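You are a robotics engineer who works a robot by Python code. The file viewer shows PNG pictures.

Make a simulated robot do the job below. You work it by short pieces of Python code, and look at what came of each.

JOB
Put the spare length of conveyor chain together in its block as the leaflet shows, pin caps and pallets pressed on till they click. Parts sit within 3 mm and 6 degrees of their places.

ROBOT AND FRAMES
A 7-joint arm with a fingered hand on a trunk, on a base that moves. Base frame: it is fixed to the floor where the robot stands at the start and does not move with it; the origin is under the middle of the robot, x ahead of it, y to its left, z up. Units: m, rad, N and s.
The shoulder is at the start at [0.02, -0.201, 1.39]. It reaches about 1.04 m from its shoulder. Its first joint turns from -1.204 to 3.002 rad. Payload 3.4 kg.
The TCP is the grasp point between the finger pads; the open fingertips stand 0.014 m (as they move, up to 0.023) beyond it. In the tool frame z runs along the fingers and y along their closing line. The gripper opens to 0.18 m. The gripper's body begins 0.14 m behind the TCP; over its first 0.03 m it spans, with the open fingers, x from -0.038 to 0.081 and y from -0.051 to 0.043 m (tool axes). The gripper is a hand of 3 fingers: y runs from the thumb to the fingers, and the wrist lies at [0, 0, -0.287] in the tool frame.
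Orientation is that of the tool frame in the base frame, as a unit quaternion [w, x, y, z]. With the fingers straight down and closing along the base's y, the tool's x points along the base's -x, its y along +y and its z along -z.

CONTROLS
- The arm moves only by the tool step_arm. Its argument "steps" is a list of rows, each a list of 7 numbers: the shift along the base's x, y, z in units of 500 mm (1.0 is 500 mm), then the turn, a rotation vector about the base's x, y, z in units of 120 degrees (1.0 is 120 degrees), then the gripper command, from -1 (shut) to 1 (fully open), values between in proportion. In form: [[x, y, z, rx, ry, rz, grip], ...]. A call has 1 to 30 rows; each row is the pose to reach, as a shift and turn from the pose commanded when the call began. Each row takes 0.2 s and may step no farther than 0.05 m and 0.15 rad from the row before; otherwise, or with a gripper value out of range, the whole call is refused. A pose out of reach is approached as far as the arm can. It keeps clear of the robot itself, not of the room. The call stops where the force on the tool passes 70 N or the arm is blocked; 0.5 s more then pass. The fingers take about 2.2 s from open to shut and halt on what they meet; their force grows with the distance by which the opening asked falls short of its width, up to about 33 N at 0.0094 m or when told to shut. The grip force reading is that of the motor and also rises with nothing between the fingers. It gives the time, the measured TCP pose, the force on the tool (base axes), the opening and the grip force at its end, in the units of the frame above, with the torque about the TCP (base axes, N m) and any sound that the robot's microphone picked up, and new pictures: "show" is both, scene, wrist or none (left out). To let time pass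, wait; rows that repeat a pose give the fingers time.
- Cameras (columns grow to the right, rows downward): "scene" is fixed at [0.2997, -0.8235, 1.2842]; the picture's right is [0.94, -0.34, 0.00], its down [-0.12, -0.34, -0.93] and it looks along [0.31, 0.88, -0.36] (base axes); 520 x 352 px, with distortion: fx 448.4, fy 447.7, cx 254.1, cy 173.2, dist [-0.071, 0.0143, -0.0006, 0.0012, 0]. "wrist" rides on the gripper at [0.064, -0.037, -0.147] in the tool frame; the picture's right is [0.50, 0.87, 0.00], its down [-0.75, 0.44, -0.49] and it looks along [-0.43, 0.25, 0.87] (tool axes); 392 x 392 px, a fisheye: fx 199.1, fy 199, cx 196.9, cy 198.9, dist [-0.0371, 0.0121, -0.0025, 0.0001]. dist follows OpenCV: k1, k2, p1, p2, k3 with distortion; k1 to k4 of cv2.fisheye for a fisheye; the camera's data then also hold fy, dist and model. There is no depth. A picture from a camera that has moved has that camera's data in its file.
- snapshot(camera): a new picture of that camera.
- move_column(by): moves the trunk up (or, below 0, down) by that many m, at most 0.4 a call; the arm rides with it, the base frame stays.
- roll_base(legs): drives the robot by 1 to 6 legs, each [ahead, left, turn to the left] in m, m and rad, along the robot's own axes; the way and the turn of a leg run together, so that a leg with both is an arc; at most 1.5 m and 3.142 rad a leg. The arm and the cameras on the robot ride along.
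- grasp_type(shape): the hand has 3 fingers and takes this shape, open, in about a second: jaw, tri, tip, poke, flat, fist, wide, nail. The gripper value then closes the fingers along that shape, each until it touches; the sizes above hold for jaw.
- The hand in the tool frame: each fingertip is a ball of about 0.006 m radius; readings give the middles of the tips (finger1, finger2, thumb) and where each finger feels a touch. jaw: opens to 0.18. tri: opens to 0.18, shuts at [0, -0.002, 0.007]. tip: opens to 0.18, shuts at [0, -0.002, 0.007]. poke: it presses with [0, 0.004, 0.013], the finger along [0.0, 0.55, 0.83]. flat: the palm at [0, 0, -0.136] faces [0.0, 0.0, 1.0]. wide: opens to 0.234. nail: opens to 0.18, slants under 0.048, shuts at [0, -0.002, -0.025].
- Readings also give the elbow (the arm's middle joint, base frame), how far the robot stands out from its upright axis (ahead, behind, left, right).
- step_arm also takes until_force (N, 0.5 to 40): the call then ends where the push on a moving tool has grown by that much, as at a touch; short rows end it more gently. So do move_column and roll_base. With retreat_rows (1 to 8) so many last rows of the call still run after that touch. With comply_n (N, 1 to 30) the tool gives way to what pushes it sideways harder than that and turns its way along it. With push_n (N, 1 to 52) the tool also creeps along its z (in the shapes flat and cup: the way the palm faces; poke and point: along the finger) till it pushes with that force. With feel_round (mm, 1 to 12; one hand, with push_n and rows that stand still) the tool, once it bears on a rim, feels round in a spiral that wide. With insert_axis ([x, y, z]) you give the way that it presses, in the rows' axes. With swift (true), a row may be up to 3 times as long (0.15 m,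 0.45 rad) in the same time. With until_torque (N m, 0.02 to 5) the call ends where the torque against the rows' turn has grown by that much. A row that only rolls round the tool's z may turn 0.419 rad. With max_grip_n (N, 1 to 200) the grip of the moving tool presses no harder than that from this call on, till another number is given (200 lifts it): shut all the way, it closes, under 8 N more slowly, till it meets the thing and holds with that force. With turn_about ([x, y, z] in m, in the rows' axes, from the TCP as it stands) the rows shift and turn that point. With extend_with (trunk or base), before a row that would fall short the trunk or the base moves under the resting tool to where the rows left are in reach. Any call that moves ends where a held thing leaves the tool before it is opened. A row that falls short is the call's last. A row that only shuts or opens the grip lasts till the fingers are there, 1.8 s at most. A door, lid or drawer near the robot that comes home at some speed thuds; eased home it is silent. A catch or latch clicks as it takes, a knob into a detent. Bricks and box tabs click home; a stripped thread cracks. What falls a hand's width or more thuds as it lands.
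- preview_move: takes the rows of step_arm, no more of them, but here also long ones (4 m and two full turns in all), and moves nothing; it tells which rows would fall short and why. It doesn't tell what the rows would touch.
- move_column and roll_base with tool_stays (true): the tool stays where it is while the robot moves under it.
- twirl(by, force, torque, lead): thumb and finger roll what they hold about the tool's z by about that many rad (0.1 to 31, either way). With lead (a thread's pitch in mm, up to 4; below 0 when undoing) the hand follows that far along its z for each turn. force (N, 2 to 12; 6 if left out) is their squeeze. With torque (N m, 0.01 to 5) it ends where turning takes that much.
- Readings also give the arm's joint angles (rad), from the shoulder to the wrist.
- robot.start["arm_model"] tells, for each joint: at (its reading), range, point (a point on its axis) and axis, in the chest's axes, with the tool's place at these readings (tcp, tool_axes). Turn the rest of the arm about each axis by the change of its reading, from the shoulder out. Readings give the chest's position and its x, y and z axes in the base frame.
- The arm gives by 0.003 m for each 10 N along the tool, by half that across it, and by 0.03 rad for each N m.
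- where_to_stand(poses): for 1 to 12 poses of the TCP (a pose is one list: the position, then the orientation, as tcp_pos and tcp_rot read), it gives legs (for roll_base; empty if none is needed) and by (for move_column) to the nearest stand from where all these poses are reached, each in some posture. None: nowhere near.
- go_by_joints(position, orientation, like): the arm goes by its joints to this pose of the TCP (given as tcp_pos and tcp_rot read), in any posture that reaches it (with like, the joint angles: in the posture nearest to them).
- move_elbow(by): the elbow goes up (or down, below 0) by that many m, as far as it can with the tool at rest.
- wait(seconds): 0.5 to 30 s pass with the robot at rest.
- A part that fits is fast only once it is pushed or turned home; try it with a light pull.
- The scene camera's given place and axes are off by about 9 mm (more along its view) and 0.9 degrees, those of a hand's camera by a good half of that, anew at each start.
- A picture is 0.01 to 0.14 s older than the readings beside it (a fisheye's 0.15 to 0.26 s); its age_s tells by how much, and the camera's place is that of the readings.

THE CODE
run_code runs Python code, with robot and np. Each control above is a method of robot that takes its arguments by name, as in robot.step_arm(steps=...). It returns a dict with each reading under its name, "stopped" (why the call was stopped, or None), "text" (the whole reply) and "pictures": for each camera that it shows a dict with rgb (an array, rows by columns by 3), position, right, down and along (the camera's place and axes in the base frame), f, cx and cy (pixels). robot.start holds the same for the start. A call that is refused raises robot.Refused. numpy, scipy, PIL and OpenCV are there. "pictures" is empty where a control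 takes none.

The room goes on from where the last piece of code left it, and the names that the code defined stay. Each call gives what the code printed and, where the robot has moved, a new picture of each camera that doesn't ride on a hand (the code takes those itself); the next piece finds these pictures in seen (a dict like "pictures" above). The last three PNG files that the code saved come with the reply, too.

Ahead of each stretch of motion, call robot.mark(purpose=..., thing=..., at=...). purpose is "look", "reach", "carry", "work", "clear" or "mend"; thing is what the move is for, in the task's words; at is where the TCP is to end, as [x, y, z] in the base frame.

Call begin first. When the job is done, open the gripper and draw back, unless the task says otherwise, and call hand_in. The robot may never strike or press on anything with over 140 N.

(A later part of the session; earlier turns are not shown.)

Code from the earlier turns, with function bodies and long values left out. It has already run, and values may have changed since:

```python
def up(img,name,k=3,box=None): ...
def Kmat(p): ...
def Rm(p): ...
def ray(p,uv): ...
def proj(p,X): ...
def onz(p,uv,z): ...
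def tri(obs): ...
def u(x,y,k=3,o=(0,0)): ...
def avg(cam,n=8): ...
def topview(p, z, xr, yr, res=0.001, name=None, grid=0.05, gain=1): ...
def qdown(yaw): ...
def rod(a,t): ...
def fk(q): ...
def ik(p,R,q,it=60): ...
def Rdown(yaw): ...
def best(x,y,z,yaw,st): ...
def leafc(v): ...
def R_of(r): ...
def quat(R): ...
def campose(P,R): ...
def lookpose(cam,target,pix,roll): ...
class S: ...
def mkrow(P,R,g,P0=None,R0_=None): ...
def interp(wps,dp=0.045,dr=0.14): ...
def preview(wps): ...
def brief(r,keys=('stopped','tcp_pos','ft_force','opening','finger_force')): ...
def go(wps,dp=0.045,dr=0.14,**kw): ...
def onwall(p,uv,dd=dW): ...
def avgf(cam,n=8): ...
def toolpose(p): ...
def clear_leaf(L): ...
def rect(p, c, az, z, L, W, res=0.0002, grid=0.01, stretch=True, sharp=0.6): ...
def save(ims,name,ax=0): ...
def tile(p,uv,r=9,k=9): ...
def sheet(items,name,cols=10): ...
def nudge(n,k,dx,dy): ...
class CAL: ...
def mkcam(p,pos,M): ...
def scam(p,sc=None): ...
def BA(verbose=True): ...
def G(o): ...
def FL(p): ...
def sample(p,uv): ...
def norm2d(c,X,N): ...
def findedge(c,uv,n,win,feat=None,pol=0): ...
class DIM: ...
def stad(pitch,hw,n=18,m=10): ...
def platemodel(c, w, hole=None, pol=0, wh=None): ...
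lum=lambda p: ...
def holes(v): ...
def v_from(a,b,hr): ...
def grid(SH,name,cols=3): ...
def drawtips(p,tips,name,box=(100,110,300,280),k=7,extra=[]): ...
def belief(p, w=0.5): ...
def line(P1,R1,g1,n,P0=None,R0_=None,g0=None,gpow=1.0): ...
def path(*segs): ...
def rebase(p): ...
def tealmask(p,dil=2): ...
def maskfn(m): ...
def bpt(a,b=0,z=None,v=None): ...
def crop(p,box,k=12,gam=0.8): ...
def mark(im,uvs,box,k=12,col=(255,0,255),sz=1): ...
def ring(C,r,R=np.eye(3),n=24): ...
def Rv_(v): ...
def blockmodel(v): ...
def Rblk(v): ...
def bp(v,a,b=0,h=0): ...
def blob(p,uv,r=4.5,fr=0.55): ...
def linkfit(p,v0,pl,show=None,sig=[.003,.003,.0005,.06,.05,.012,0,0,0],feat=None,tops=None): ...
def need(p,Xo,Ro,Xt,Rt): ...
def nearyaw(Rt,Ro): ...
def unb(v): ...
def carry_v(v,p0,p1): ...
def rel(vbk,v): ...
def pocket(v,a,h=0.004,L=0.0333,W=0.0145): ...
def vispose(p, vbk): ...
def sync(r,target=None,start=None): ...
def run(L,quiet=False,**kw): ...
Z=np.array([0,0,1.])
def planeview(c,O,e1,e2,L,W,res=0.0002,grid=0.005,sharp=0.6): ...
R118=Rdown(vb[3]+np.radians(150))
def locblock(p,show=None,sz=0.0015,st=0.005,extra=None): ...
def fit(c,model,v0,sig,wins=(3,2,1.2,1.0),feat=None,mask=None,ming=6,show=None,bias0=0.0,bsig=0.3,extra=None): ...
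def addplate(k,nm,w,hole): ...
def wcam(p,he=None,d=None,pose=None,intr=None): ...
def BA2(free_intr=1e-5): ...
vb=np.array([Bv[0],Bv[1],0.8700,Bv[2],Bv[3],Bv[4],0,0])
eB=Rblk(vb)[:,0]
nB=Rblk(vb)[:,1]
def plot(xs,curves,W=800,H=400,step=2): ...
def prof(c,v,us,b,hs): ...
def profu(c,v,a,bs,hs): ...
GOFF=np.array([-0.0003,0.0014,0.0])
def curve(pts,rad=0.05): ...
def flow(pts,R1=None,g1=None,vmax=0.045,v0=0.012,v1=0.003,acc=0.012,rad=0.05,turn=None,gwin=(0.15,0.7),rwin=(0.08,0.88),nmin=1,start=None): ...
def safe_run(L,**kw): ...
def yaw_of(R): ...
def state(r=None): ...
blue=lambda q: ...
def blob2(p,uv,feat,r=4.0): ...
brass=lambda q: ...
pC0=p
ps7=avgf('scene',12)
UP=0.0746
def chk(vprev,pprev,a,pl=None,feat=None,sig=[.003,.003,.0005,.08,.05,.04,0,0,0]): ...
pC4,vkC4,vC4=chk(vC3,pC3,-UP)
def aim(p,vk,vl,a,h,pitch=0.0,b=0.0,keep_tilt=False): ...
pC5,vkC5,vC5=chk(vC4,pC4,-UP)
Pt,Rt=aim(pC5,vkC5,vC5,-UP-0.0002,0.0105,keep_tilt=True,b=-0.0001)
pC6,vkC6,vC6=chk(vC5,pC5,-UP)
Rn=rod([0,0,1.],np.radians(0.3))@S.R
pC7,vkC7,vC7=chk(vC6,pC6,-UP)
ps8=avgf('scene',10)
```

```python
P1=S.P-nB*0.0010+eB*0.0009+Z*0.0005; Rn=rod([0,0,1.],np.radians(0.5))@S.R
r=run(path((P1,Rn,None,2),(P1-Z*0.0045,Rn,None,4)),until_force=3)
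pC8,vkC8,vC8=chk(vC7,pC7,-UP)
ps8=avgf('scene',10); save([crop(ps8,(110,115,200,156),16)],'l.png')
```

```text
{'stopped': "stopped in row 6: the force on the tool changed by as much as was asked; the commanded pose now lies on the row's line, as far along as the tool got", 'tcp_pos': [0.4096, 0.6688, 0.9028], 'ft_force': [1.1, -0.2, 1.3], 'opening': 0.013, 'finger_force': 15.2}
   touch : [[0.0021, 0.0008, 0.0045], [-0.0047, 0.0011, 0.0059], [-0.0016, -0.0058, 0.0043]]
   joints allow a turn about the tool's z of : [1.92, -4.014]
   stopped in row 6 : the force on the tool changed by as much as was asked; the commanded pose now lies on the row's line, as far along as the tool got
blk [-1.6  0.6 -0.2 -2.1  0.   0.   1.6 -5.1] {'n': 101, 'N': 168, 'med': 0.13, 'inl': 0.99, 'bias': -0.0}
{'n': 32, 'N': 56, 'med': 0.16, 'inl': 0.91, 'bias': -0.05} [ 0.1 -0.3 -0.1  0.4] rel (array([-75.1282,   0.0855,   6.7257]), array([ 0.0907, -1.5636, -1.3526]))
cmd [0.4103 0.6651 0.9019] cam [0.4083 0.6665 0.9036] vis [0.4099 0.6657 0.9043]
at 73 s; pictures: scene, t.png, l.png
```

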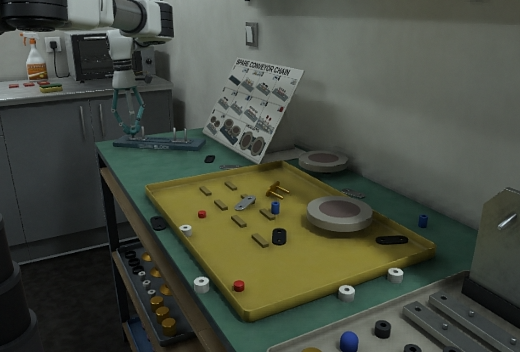

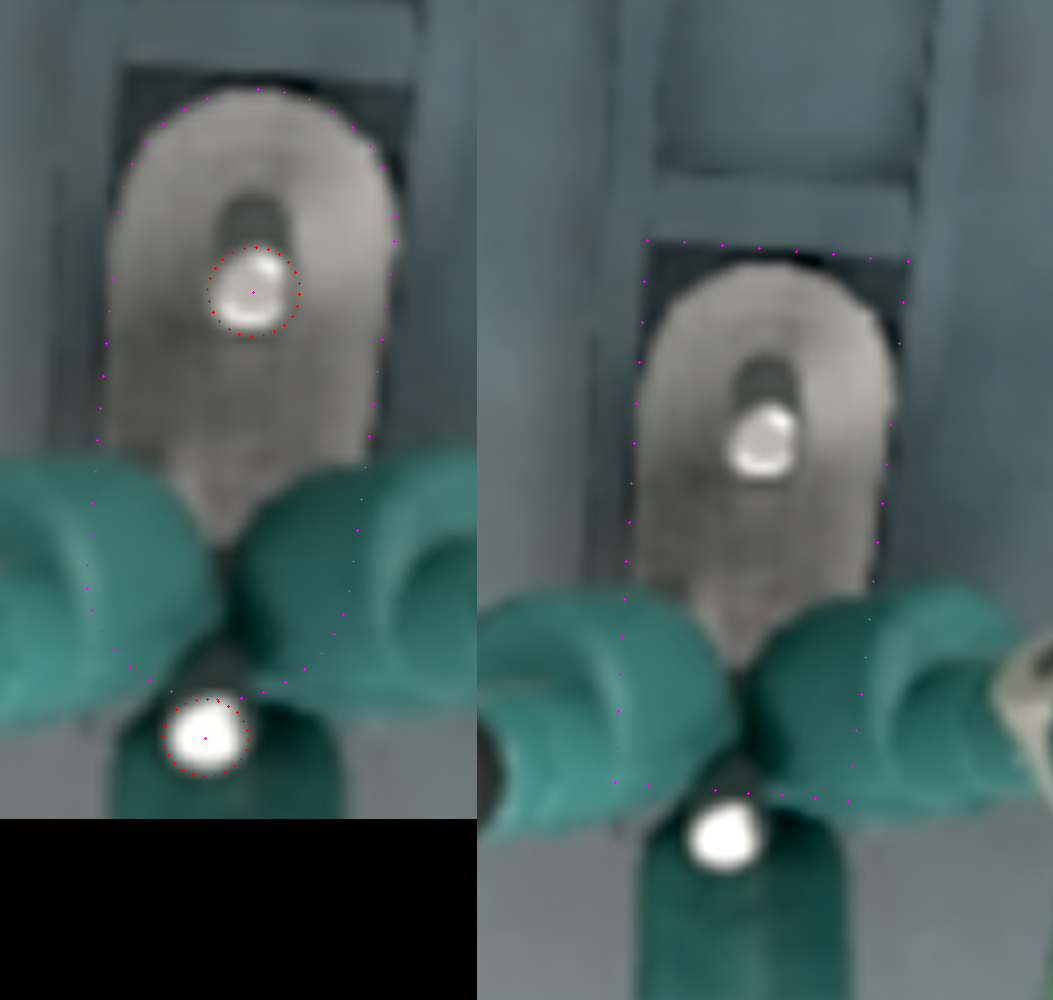

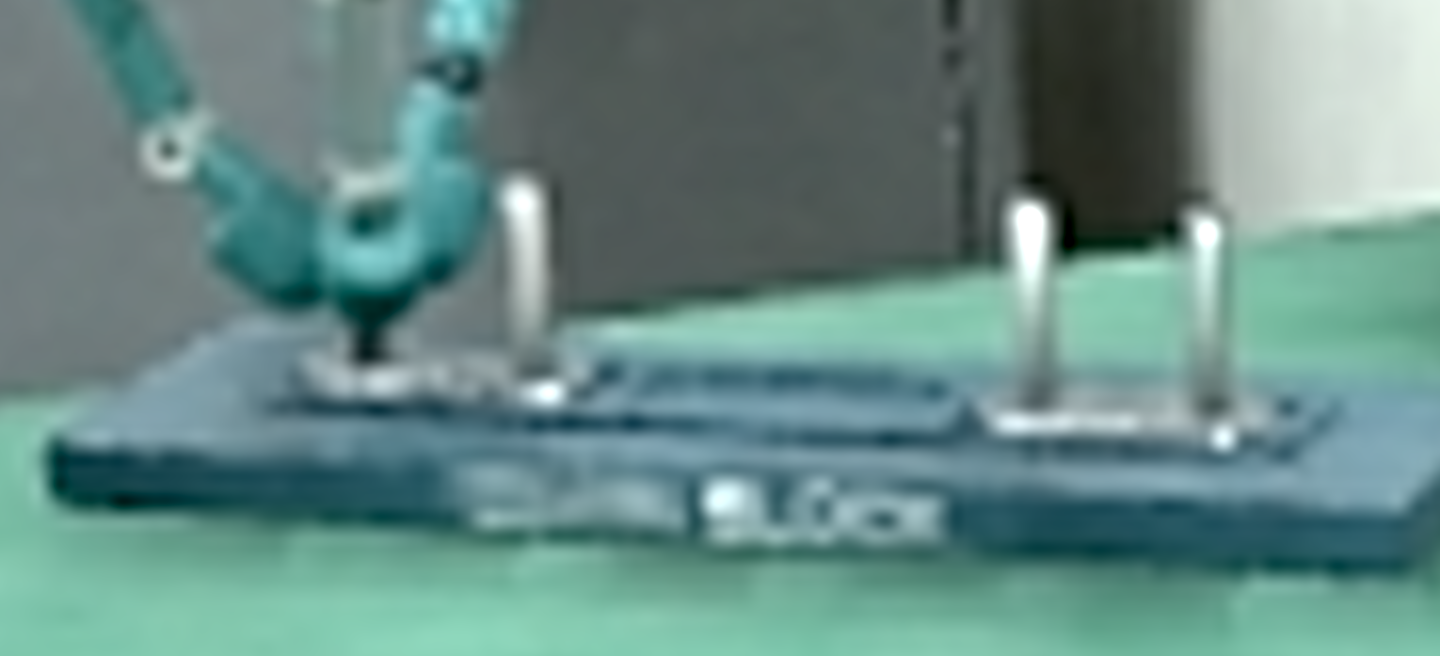

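```python
P1=S.P-nB*0.0003+eB*0.0022+Z*0.0003
r=run(path((P1,None,None,2),(P1-Z*0.0015,None,None,2),(P1-Z*0.003,None,None,2)))
pC9,vkC9,vC9=chk(vC8,pC8,-UP)
ps8=avgf('scene',10); save([crop(ps8,(110,115,200,156),16)],'l.png')
```

```text
{'stopped': None, 'tcp_pos': [0.408, 0.6661, 0.9017], 'ft_force': [-1.5, 2.1, 2.0], 'opening': 0.0125, 'finger_force': 14.7}
   touch : [[0.002, 0.0012, 0.0049], [-0.0045, 0.0012, 0.005], [-0.001, -0.0057, 0.0047]]
   joints allow a turn about the tool's z of : [1.92, -4.014]
blk [-0.7  1.2  0.9 -2.4  0.   0.   2.7 -6.8] {'n': 101, 'N': 168, 'med': 0.13, 'inl': 0.97, 'bias': 0.0}
{'n': 31, 'N': 56, 'med': 0.12, 'inl': 0.97, 'bias': 0.07} [ 0.2 -0.2 -0.2  0.3] rel (array([-73.6266,  -0.349 ,   4.991 ]), array([-0.0338,  0.5187, -0.6091]))
cmd [0.412  0.6637 0.8992] cam [0.4096 0.6657 0.9027] vis [0.4105 0.6642 0.9024]
at 75 s; pictures: scene, t.png, l.png
```

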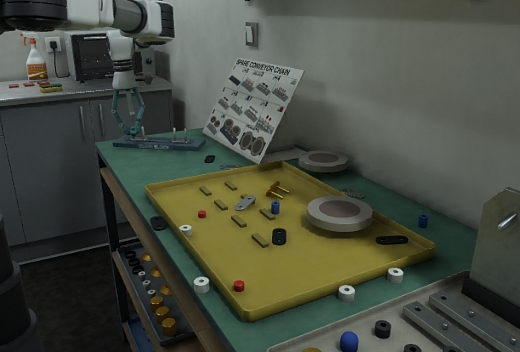

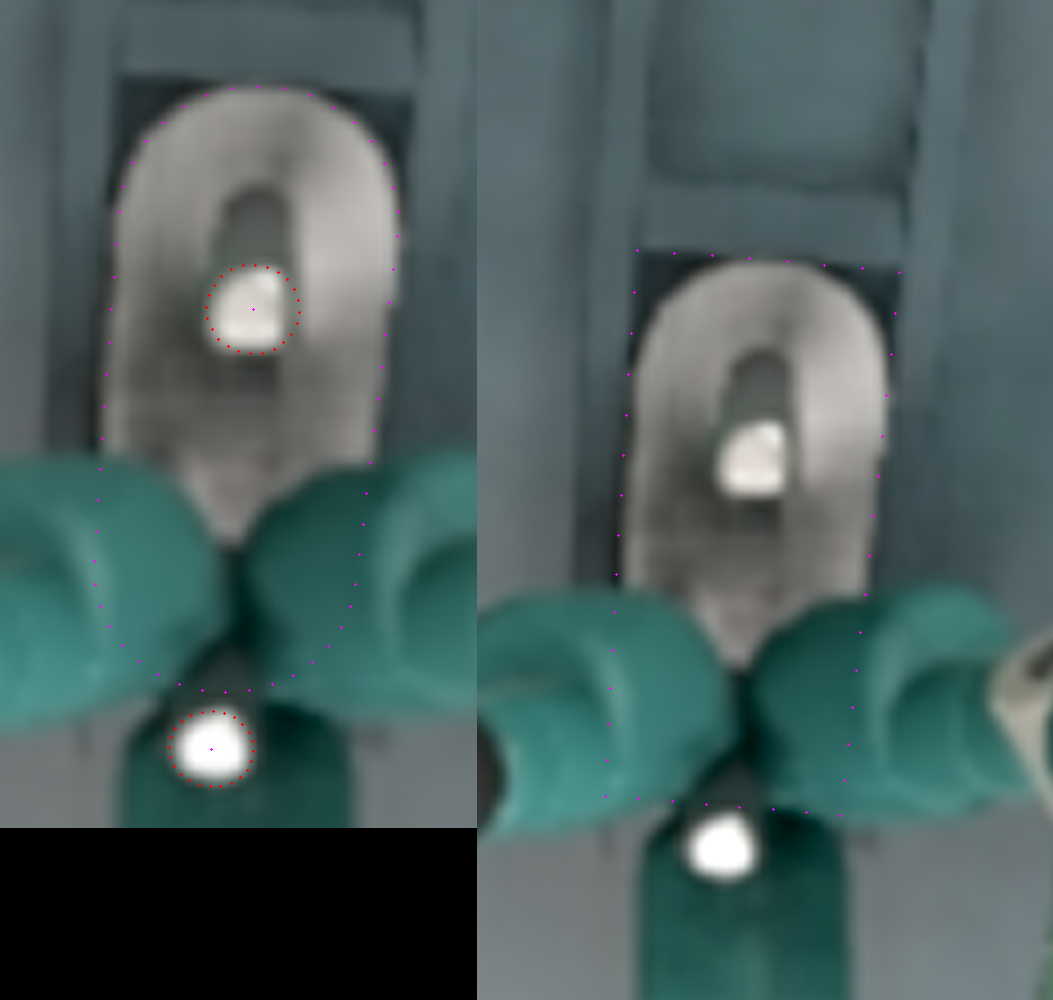

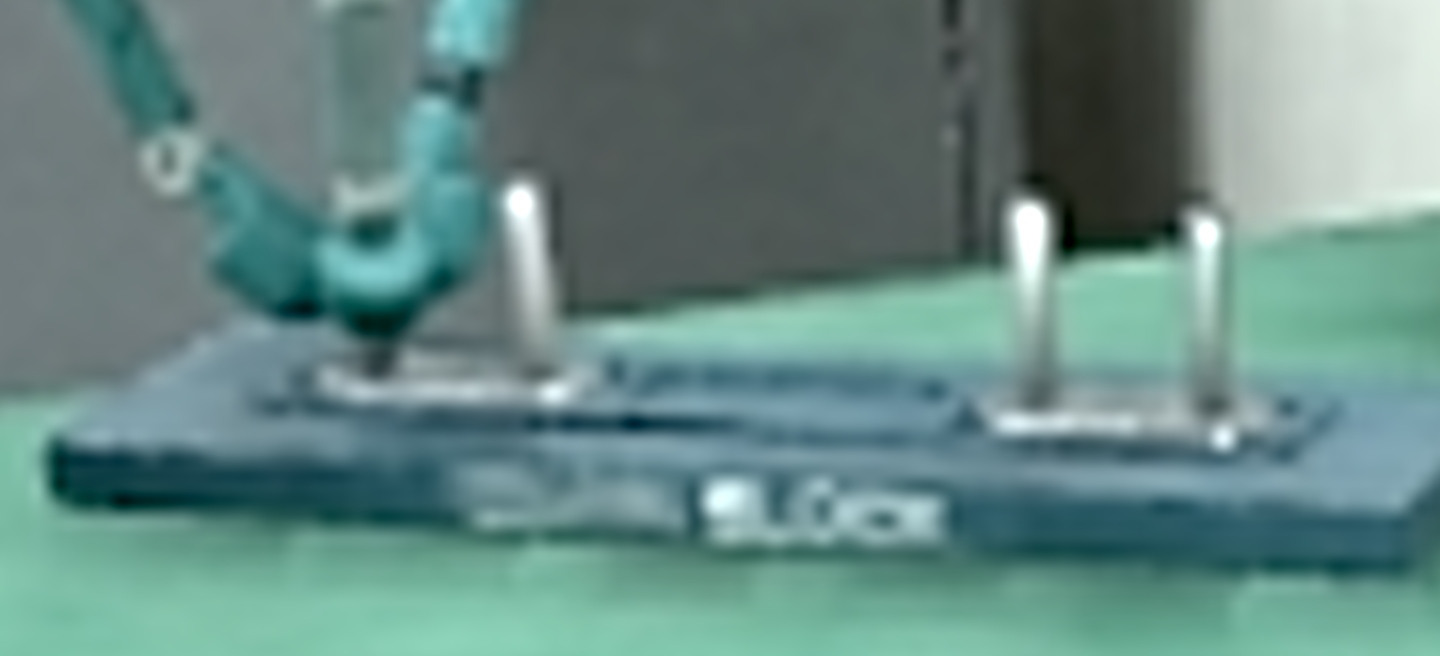

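```python
c=wcam(pC0); cs7=scam(ps7)
t1=tri([(c,u(772,322,4)),(cs7,u(972,578,18,(235,160)))]); t2=tri([(c,u(916,331,4)),(cs7,u(862,685,18,(235,160)))]); 
b1=tri([(c,u(768,432,4)),(cs7,u(748,480,18,(235,160)))]); b2=tri([(c,u(908,442,4)),(cs7,u(622,570,18,(235,160)))]); print(t1,t2,b1,b2)
tipm=(t1[0]+t2[0])/2; basem=(b1[0]+b2[0])/2; sdir=tipm-basem; sdir[2]=0; sdir/=np.linalg.norm(sdir); print(basem,np.degrees(np.arctan2(sdir[1],sdir[0])))
robot.mark(purpose='clear',thing='second steel pin link',at=[S.P[0],S.P[1],0.945])
P1=S.P-eB*0.001+nB*0.0005+Z*0.001
r=run(path((P1,None,G(0.028),3),(P1+Z*0.02,None,G(0.034),2),(P1+Z*0.045,R118,G(0.05),2)),quiet=True)
pC10=avgf('wrist',12); SH=[]; vk,i=locblock(pC10); print((vk-vb)*1000,i)
v,i,e=linkfit(pC10,np.r_[bp(vk,-0.074,0,0.005),vk[3],0,0,DIM.pitch,DIM.hw,0],DIM.pl,SH,sig=[.002,.002,.002,.05,.05,.05,0,0,0]); print(i,e,rel(vk,v))
im=crop(pC10,(160,90,232,200),8); mark(im,proj(wcam(pC10),pocket(vk,-UP,0.003)),(160,90,232,200),8); save(SH+[im],'t.png',1)
psi=np.arctan2(-sdir[1],-sdir[0])-np.pi/2; Rg=Rdown(psi); Ph=basem+sdir*0.02+Rg[:,1]*0.056; Ph[2]=0.925; print(Ph,np.degrees(psi))
robot.mark(purpose='mend',thing='brass pin link, lying on its side',at=[Ph[0],Ph[1],0.891])
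r=safe_run(flow([[S.P[0]+0.02,S.P[1]-0.05,0.955],[Ph[0]-0.02,Ph[1]+0.05,0.955],Ph],Rg,G(0.10),v1=0.002)); state()
pD0=avgf('wrist',12); up(pD0['rgb'],'w.png',4); print(toolpose(pD0)[0],S.P)
```

```text
(array([0.7157, 0.0762, 0.8616]), [0.3, 0.3]) (array([0.6879, 0.0508, 0.8606]), [0.1, 0.1]) (array([0.694 , 0.0993, 0.8704]), [1.7, 1.7]) (array([0.6664, 0.076 , 0.8702]), [2.2, 2.2])
[0.6802 0.0877 0.8703] -48.24878475155262
[-1.2705 -0.0245  1.8784 -1.8582  0.      0.      4.955  -9.2936] {'n': 112, 'N': 168, 'med': 0.12, 'inl': 1.0, 'bias': 0.0}
{'n': 56, 'N': 56, 'med': 0.14, 'inl': 0.93, 'bias': 0.05} [-0.4  1.2  0.4 -0.8] (array([-73.5397,  -0.3864,   6.2797]), array([-0.4812, -0.8268, -0.5333]))
[0.6563 0.1145 0.925 ] 41.751215248447394
{'stopped': None, 'tcp_pos': [0.6552, 0.115, 0.9251], 'ft_force': [0.3, -0.3, -0.6], 'opening': 0.0999, 'finger_force': 0.0}
   joints allow a turn about the tool's z of : [1.047, -4.887]
t 82.7 elbow [0.5271, -0.1958, 1.3299] q [1.332, 1.841, -1.651, 1.801, -1.585, 1.248, 1.936] tips [[0.0491, 0.0282, 0.0071], [-0.0488, 0.0278, 0.0064], [-0.0005, -0.0556, 0.0076]]
[0.6558 0.1148 0.9244] [0.6563 0.1145 0.925 ]
at 83 s; pictures: scene, t.png, w.png
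```

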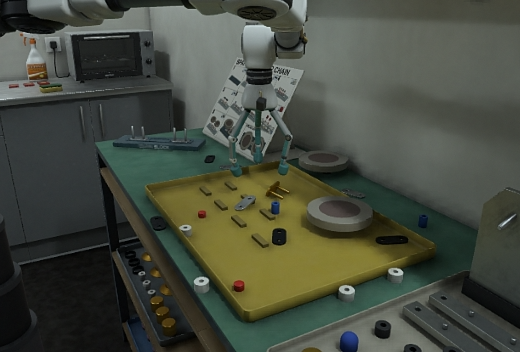

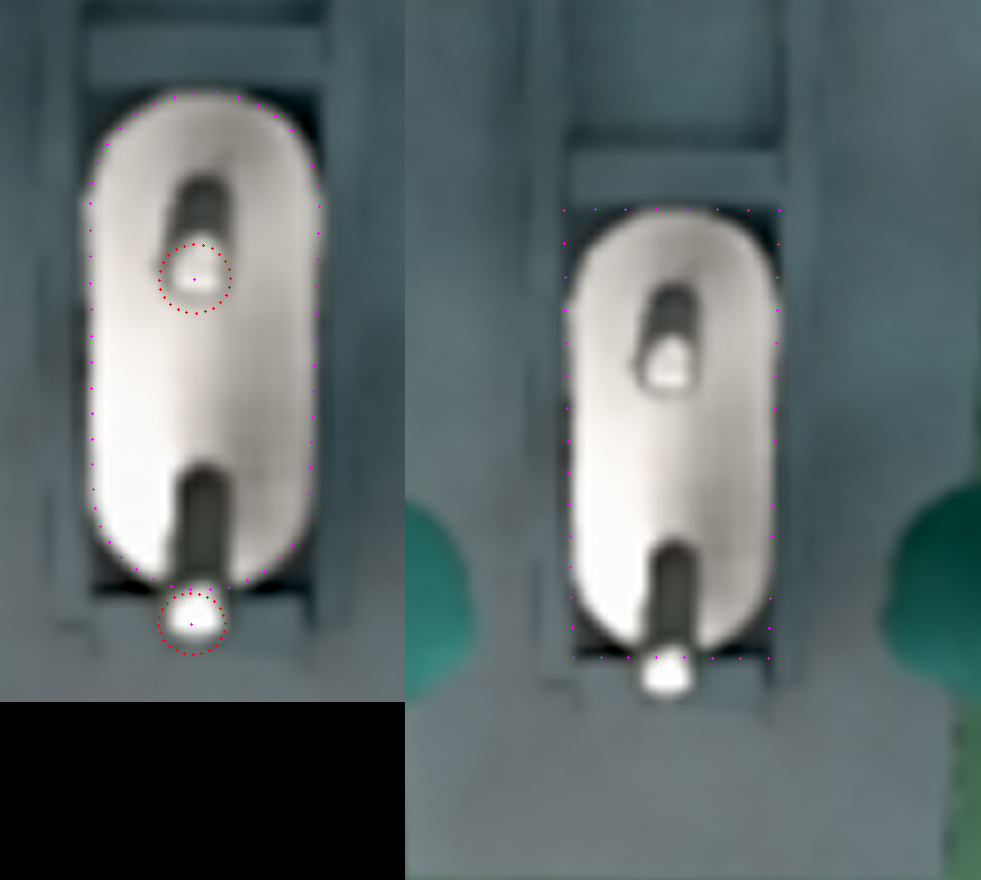

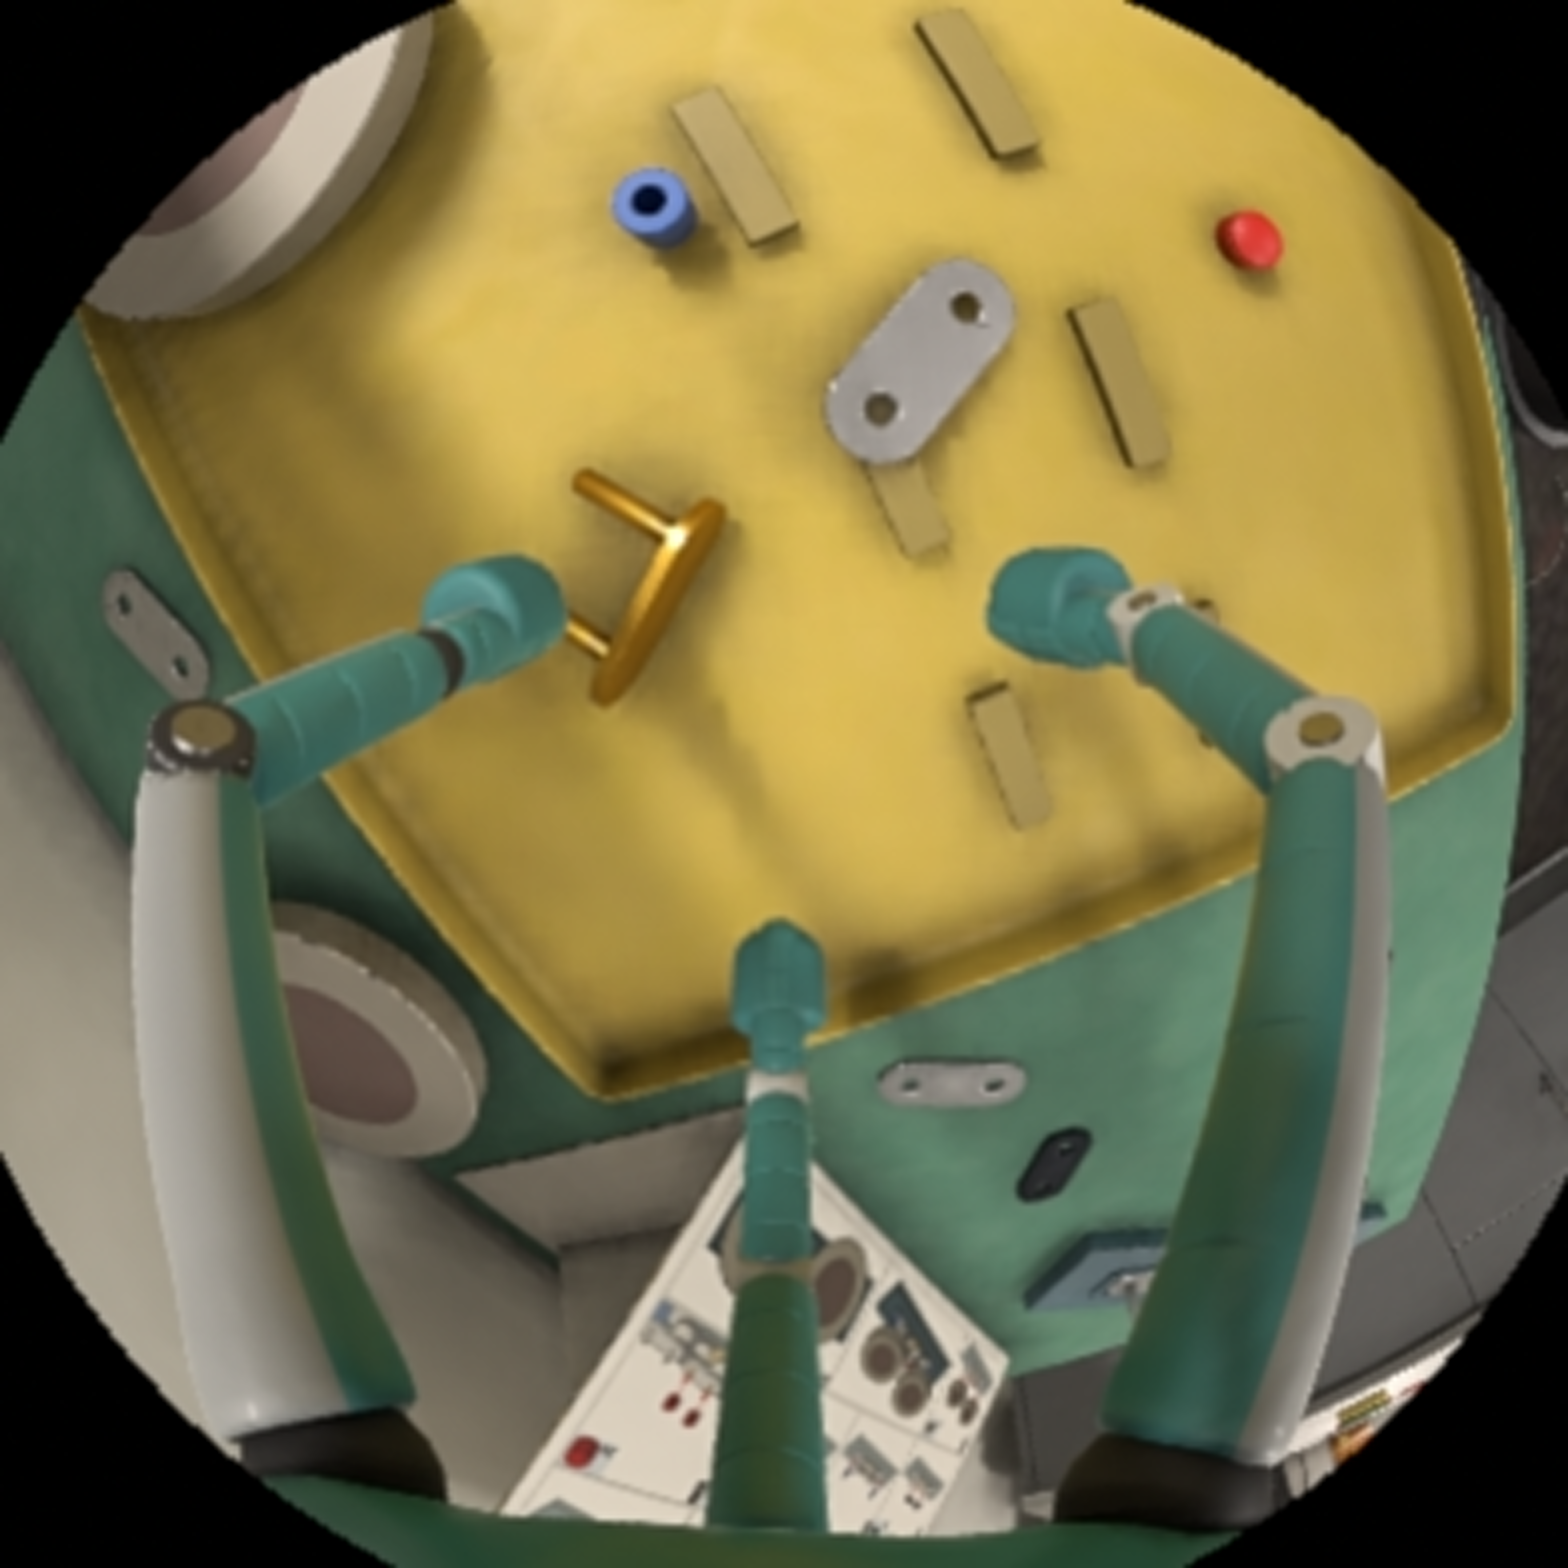

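```python
c=wcam(pD0); e1=onz(c,u(716,501,4),0.869); e2=onz(c,u(602,706,4),0.869); mid=(e1+e2)/2; print(e1,e2,np.linalg.norm(e1-e2),mid,onz(c,u(579,480,4),0.860))
ax=(e2-e1)/np.linalg.norm(e2-e1); sd=np.array([ax[1],-ax[0],0]); print(np.degrees(np.arctan2(sd[1],sd[0])))
P,R=toolpose(pD0); rebase(pD0); Rg=Rdown(np.arctan2(-sd[1],-sd[0])-np.pi/2)
# mid = middle of the plate's mid-plane; the front top corner lies 6 mm toward the pins
th=lambda s,z: np.r_[(mid+sd*s+Rg[:,1]*0.0556-Rg@GOFF)[:2],z]
L=path((th(0.021,0.905),Rg,None,2),(th(0.019,0.8905),Rg,None,2),(th(0.012,0.890),Rg,None,2),(th(-0.012,0.890),Rg,None,7),(th(-0.019,0.888),Rg,None,2))
r=run(L,until_force=6); print(r['text'])
pD1=avgf('wrist',8); up(pD1['rgb'],'w.png',4)
ps9=avgf('scene',8); save([crop(ps9,(225,150,315,212),15)],'l.png')
```

```text
[0.6566 0.0695 0.869 ] [0.7063 0.1124 0.869 ] 0.06564062408479943 [0.6814 0.0909 0.869 ] [0.6903 0.0517 0.86  ]
-49.252264378615735
{'stopped': None, 'tcp_pos': [0.6325, 0.1478, 0.8897], 'ft_force': [-1.1, -0.7, 1.4], 'opening': 0.1002, 'finger_force': 0.1}
   joints allow a turn about the tool's z of : [0.873, -5.061]
time: 86.7
tcp_pos: [0.6325, 0.1478, 0.8897]
tcp_rot: [-0.004, -0.351, 0.937, -0.002]
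ft_force: [-1.1, -0.7, 1.4]
ft_torque: [-0.04, 0.0, -0.01]
opening: 0.1002
finger_force: 0.1
shape: tip
fingertips: [[0.0491, 0.0282, 0.0071], [-0.0488, 0.0278, 0.0064], [0.0003, -0.0575, 0.0064]]
joint angles: [1.344, 1.744, -1.737, 1.81, -1.634, 1.18, 2.068]
elbow: [0.5464, -0.1648, 1.3215]
joints allow a turn about the tool's z of: [0.873, -5.061]
trunk travel left (down, up): [-0.423, 0.119]
robot x, y, heading: [0.0201, 0.089, 1.131]
stands out: [0.396, 0.277, 0.26, 0.67]
chest position: [0.027, 0.091, 1.3161]
chest axes: [[0.4206, 0.9072, -0.0101], [-0.9072, 0.4207, 0.0066], [0.0102, 0.0064, 0.9999]]
at 87 s; pictures: scene, w.png, l.png
```

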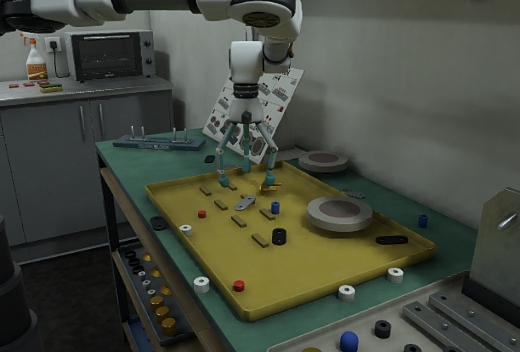

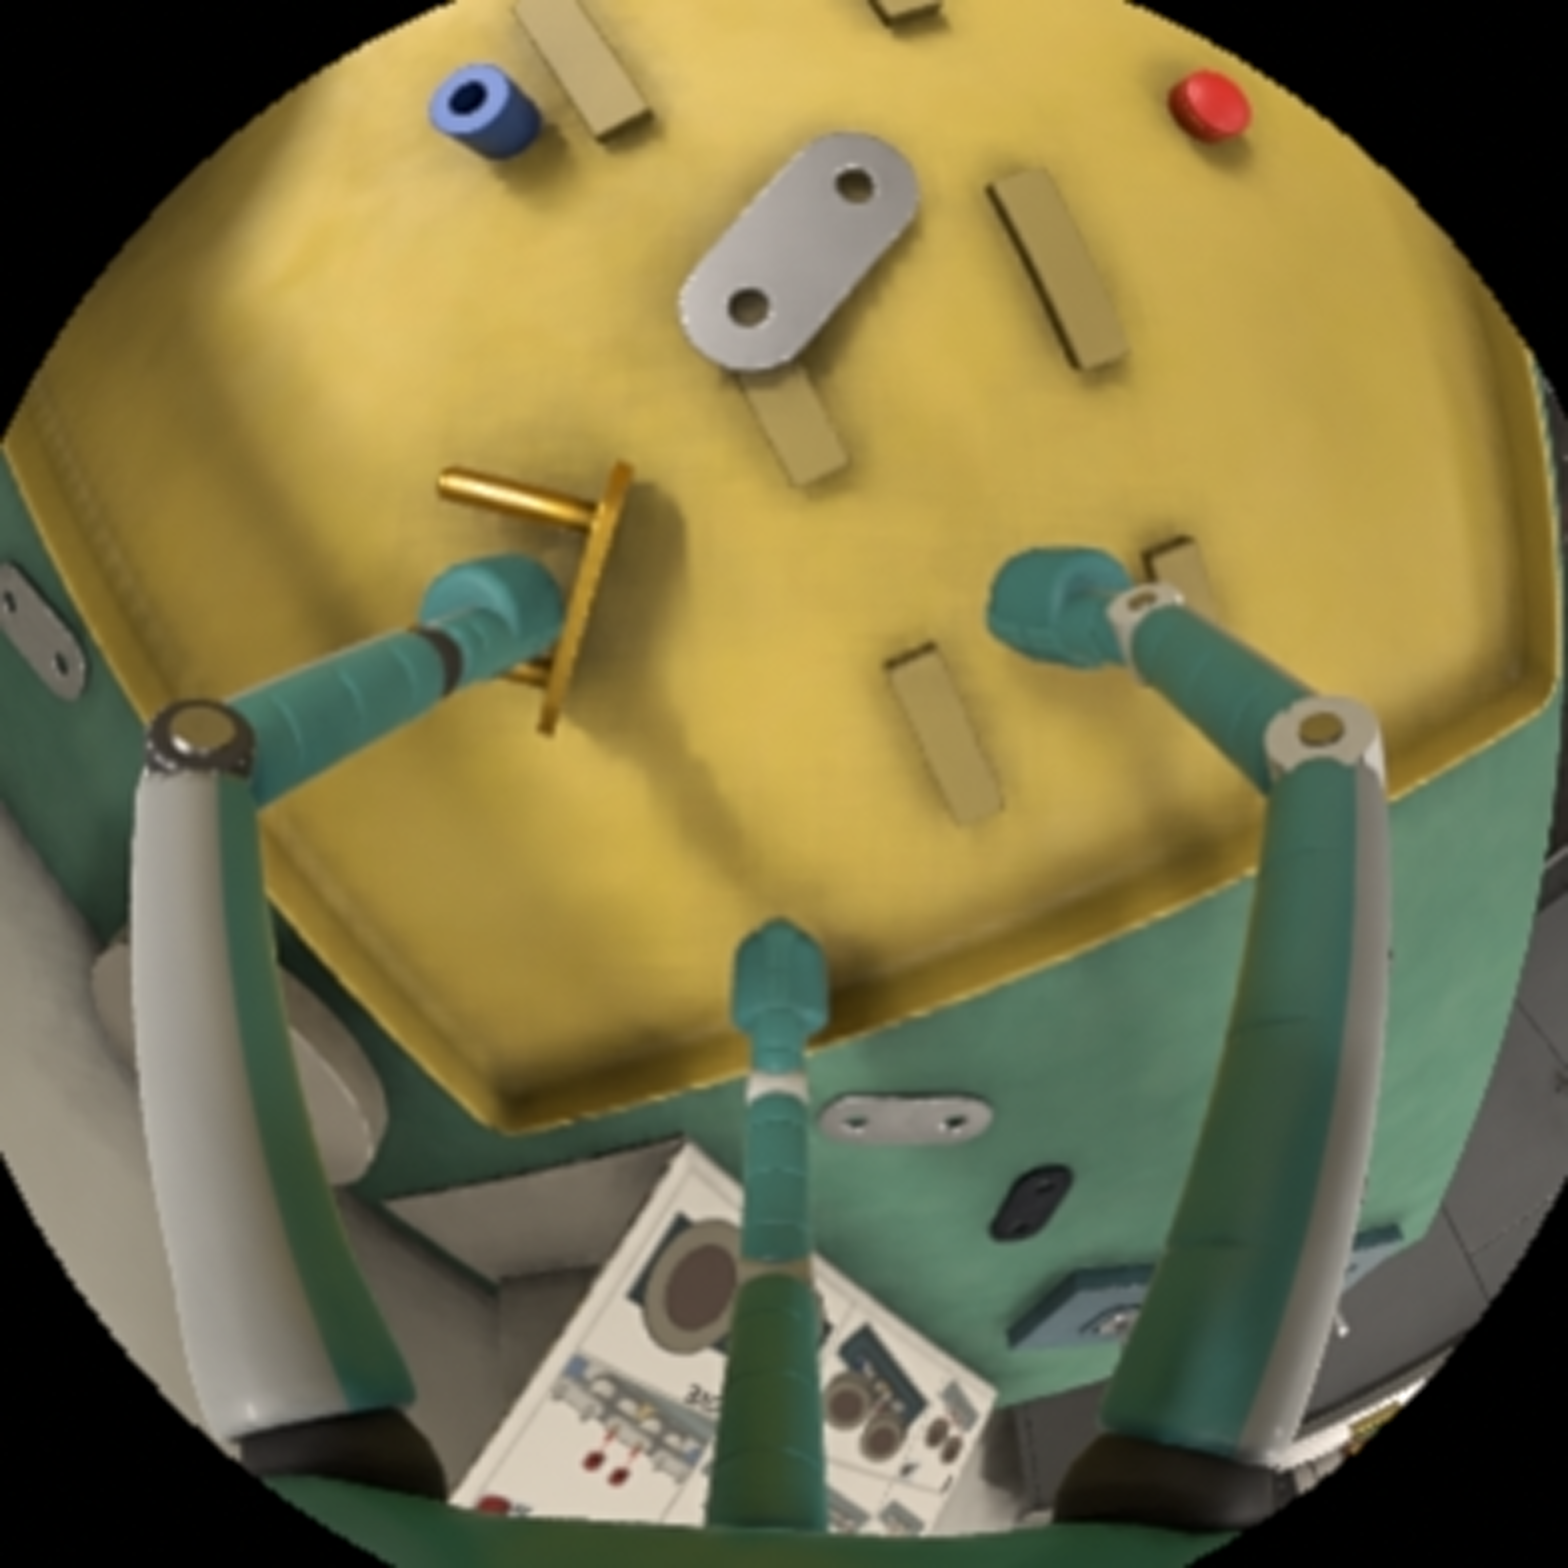

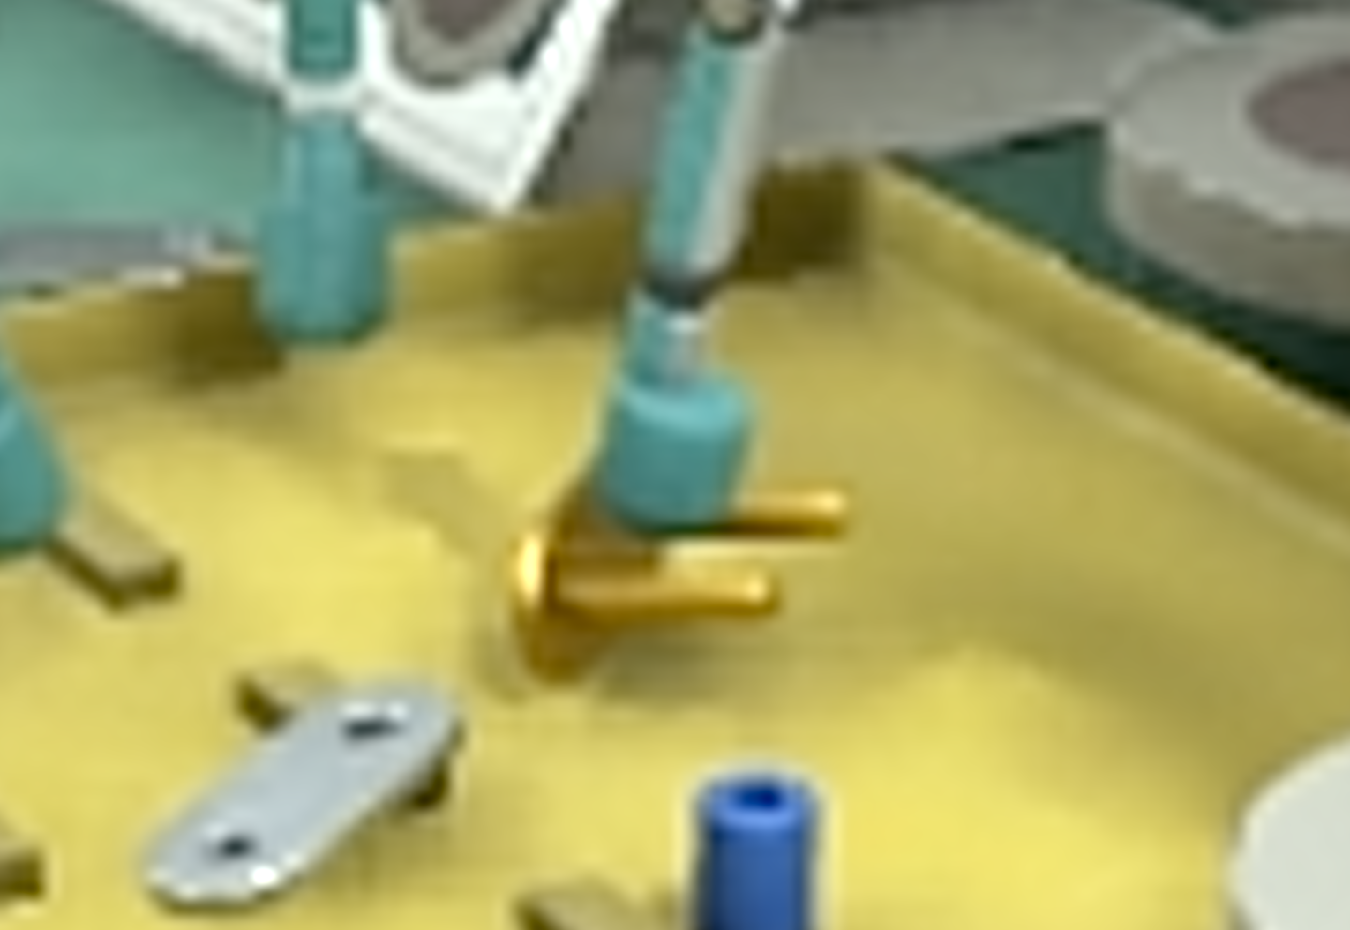

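```python
c=wcam(pD1); e1=onz(c,u(626,463,4),0.869); e2=onz(c,u(545,734,4),0.869); mid=(e1+e2)/2
ax=(e2-e1)/np.linalg.norm(e2-e1); sd=np.array([ax[1],-ax[0],0]); print(mid,np.linalg.norm(e2-e1),np.degrees(np.arctan2(sd[1],sd[0])))
P,R=toolpose(pD1); tb=P+R@(np.array(S.last['fingertips'][2])+GOFF); print('thumb',tb,'s',(tb-mid)@sd,'lat',(tb-mid)@ax)
cs9=scam(ps9); tp_=tri([(c,u(441,481,4)),(cs9,u(778,593,15,(225,150)))]); bs_=tri([(c,u(594,517,4)),(cs9,u(555,592,15,(225,150)))]); print(tp_,bs_)
lat=(tb-mid)@ax
P0=S.P.copy(); L=[(P0-sd*s-Z*z-ax*lat*min(1,s/0.016)*0.5,S.R,S.g) for s,z in ((0.003,0.0012),(0.006,0.0026),(0.009,0.0042),(0.012,0.006),(0.015,0.008),(0.018,0.010))]
r=run(L,until_force=6)
pD2=avgf('wrist',8); up(pD2['rgb'],'w.png',6,(70,90,270,250))
ps9=avgf('scene',8); save([crop(ps9,(225,150,315,212),15)],'l.png')
```

```text
[0.6652 0.1095 0.869 ] 0.06711427798337924 -40.33596172125845
thumb [0.6702 0.1051 0.8837] s 0.006659063342001293 lat -0.00014266171860537156
(array([0.6806, 0.0704, 0.876 ]), [0.0, 0.0]) (array([0.6522, 0.0923, 0.8724]), [1.2, 1.2])
{'stopped': None, 'tcp_pos': [0.6189, 0.1588, 0.8796], 'ft_force': [0.8, -0.2, 0.4], 'opening': 0.1002, 'finger_force': 0.0}
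   joints allow a turn about the tool's z of : [0.873, -5.061]
at 88 s; pictures: scene, w.png, l.png
```

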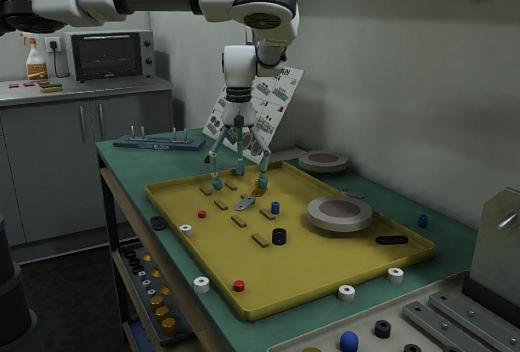

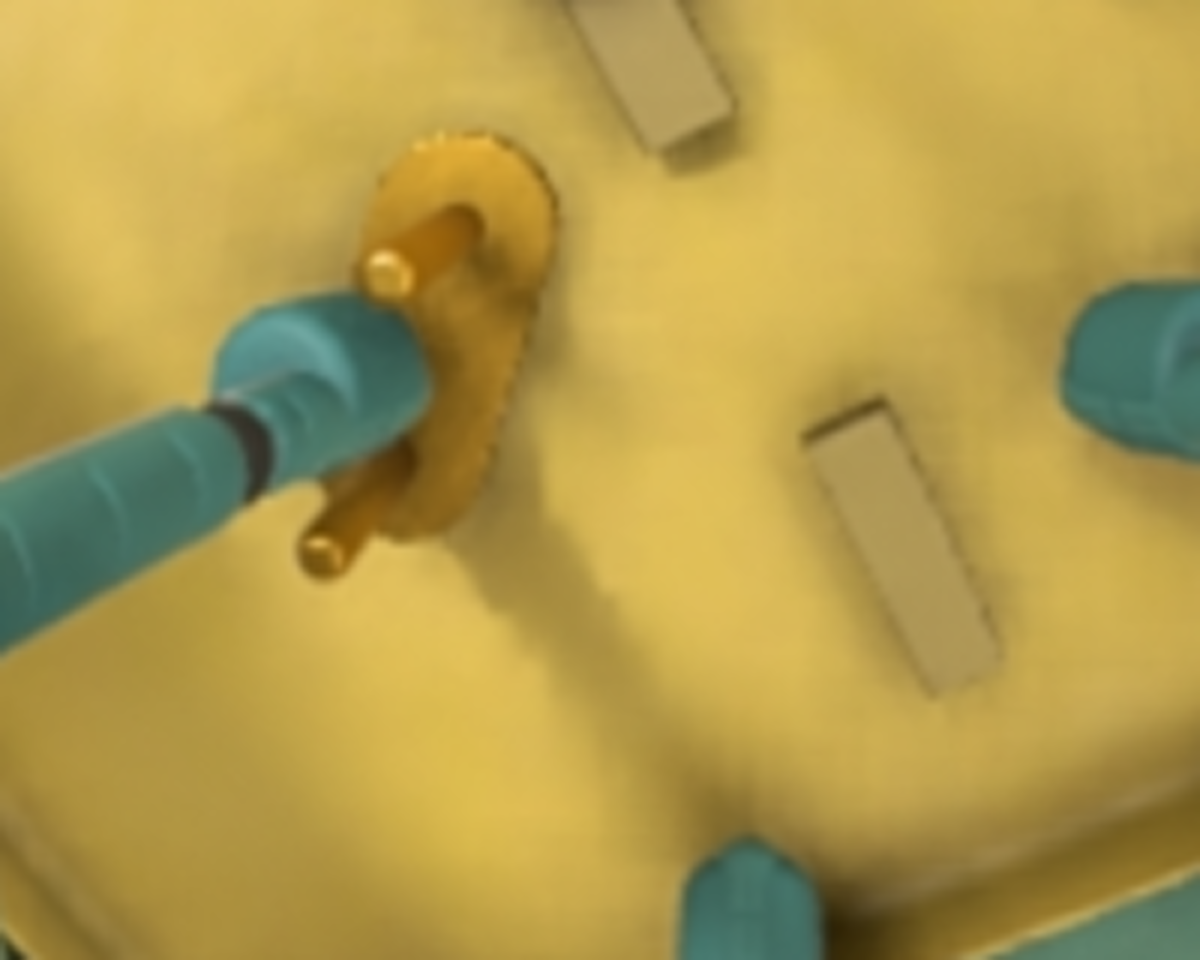

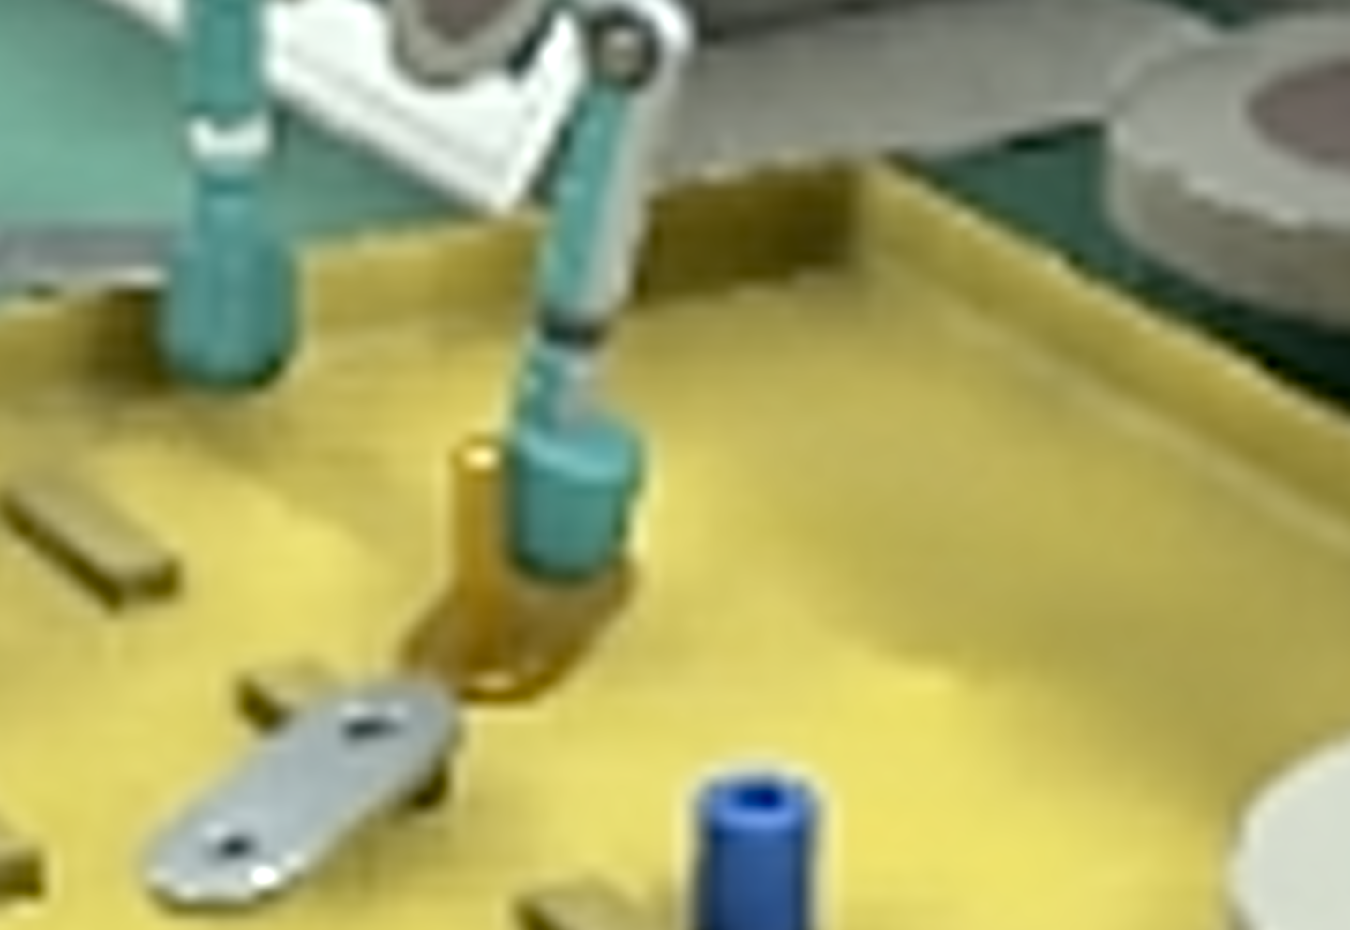

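```python
DIM.plb=0.036
c=wcam(pD2); ta=onz(c,u(390,275,6,(70,90)),0.896); tb=onz(c,u(322,553,6,(70,90)),0.896); print(ta,tb,np.linalg.norm(ta-tb))
yl=np.arctan2(*(tb-ta)[1::-1]); Rg=Rdown(yl); print(np.degrees(yl)); rebase(pD2)
Ph=tb-Rg@GOFF; Ph[2]=0.918
robot.mark(purpose='reach',thing='brass pin link',at=[Ph[0],Ph[1],0.887])
L=path((S.P+Z*0.018,None,None,2),(S.P+Z*0.038,None,None,2),(Ph,Rg,G(0.034),5),(Ph,Rg,G(0.026),1))
r=run(L); state()
pD3=avgf('wrist',10); c=wcam(pD3); SH=[]
vD3,i=fit(c,platemodel(c,0.3,pol=-1),v_from(ta-Z*0.036,tb-Z*0.036,0),[.003,.003,.001,.05,0,0,0,0,0],feat=brass,mask=maskfn(tealmask(pD3)),ming=3,show=SH,bsig=0.1); print(vD3,i,holes(vD3),toolpose(pD3)[0],S.P)
bx=(165,110,225,195); im=crop(pD3,bx,10)
for x in holes(vD3): mark(im,proj(c,ring(x,0.0035)),bx,10,(0,255,255)); mark(im,proj(c,ring(x+Z*0.036,0.0035)),bx,10,(255,0,0))
grid(SH+[im],'t.png')
```

```text
[0.6419 0.1013 0.896 ] [0.6658 0.1297 0.896 ] 0.037126762035667484
49.91940544672201
{'stopped': None, 'tcp_pos': [0.6636, 0.1291, 0.9158], 'ft_force': [0.3, 1.0, -0.4], 'opening': 0.0273, 'finger_force': 0.0}
   joints allow a turn about the tool's z of : [1.222, -4.712]
t 91.4 elbow [0.5342, -0.1806, 1.3254] q [1.36, 1.798, -1.681, 1.763, -1.593, 1.239, 1.799] tips [[0.0167, 0.0106, 0.0068], [-0.0162, 0.0096, 0.0074], [-0.0007, -0.0192, 0.0069]]
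[0.6554 0.1151 0.8602 0.8785 0.     0.     0.0373 0.0138 0.    ] {'n': 47, 'N': 56, 'med': 0.15, 'inl': 0.87, 'bias': 0.07} [[0.6435 0.1008 0.8602]
 [0.6673 0.1295 0.8602]] [0.6646 0.1288 0.917 ] [0.6667 0.1286 0.918 ]
at 91 s; pictures: scene, t.png
```

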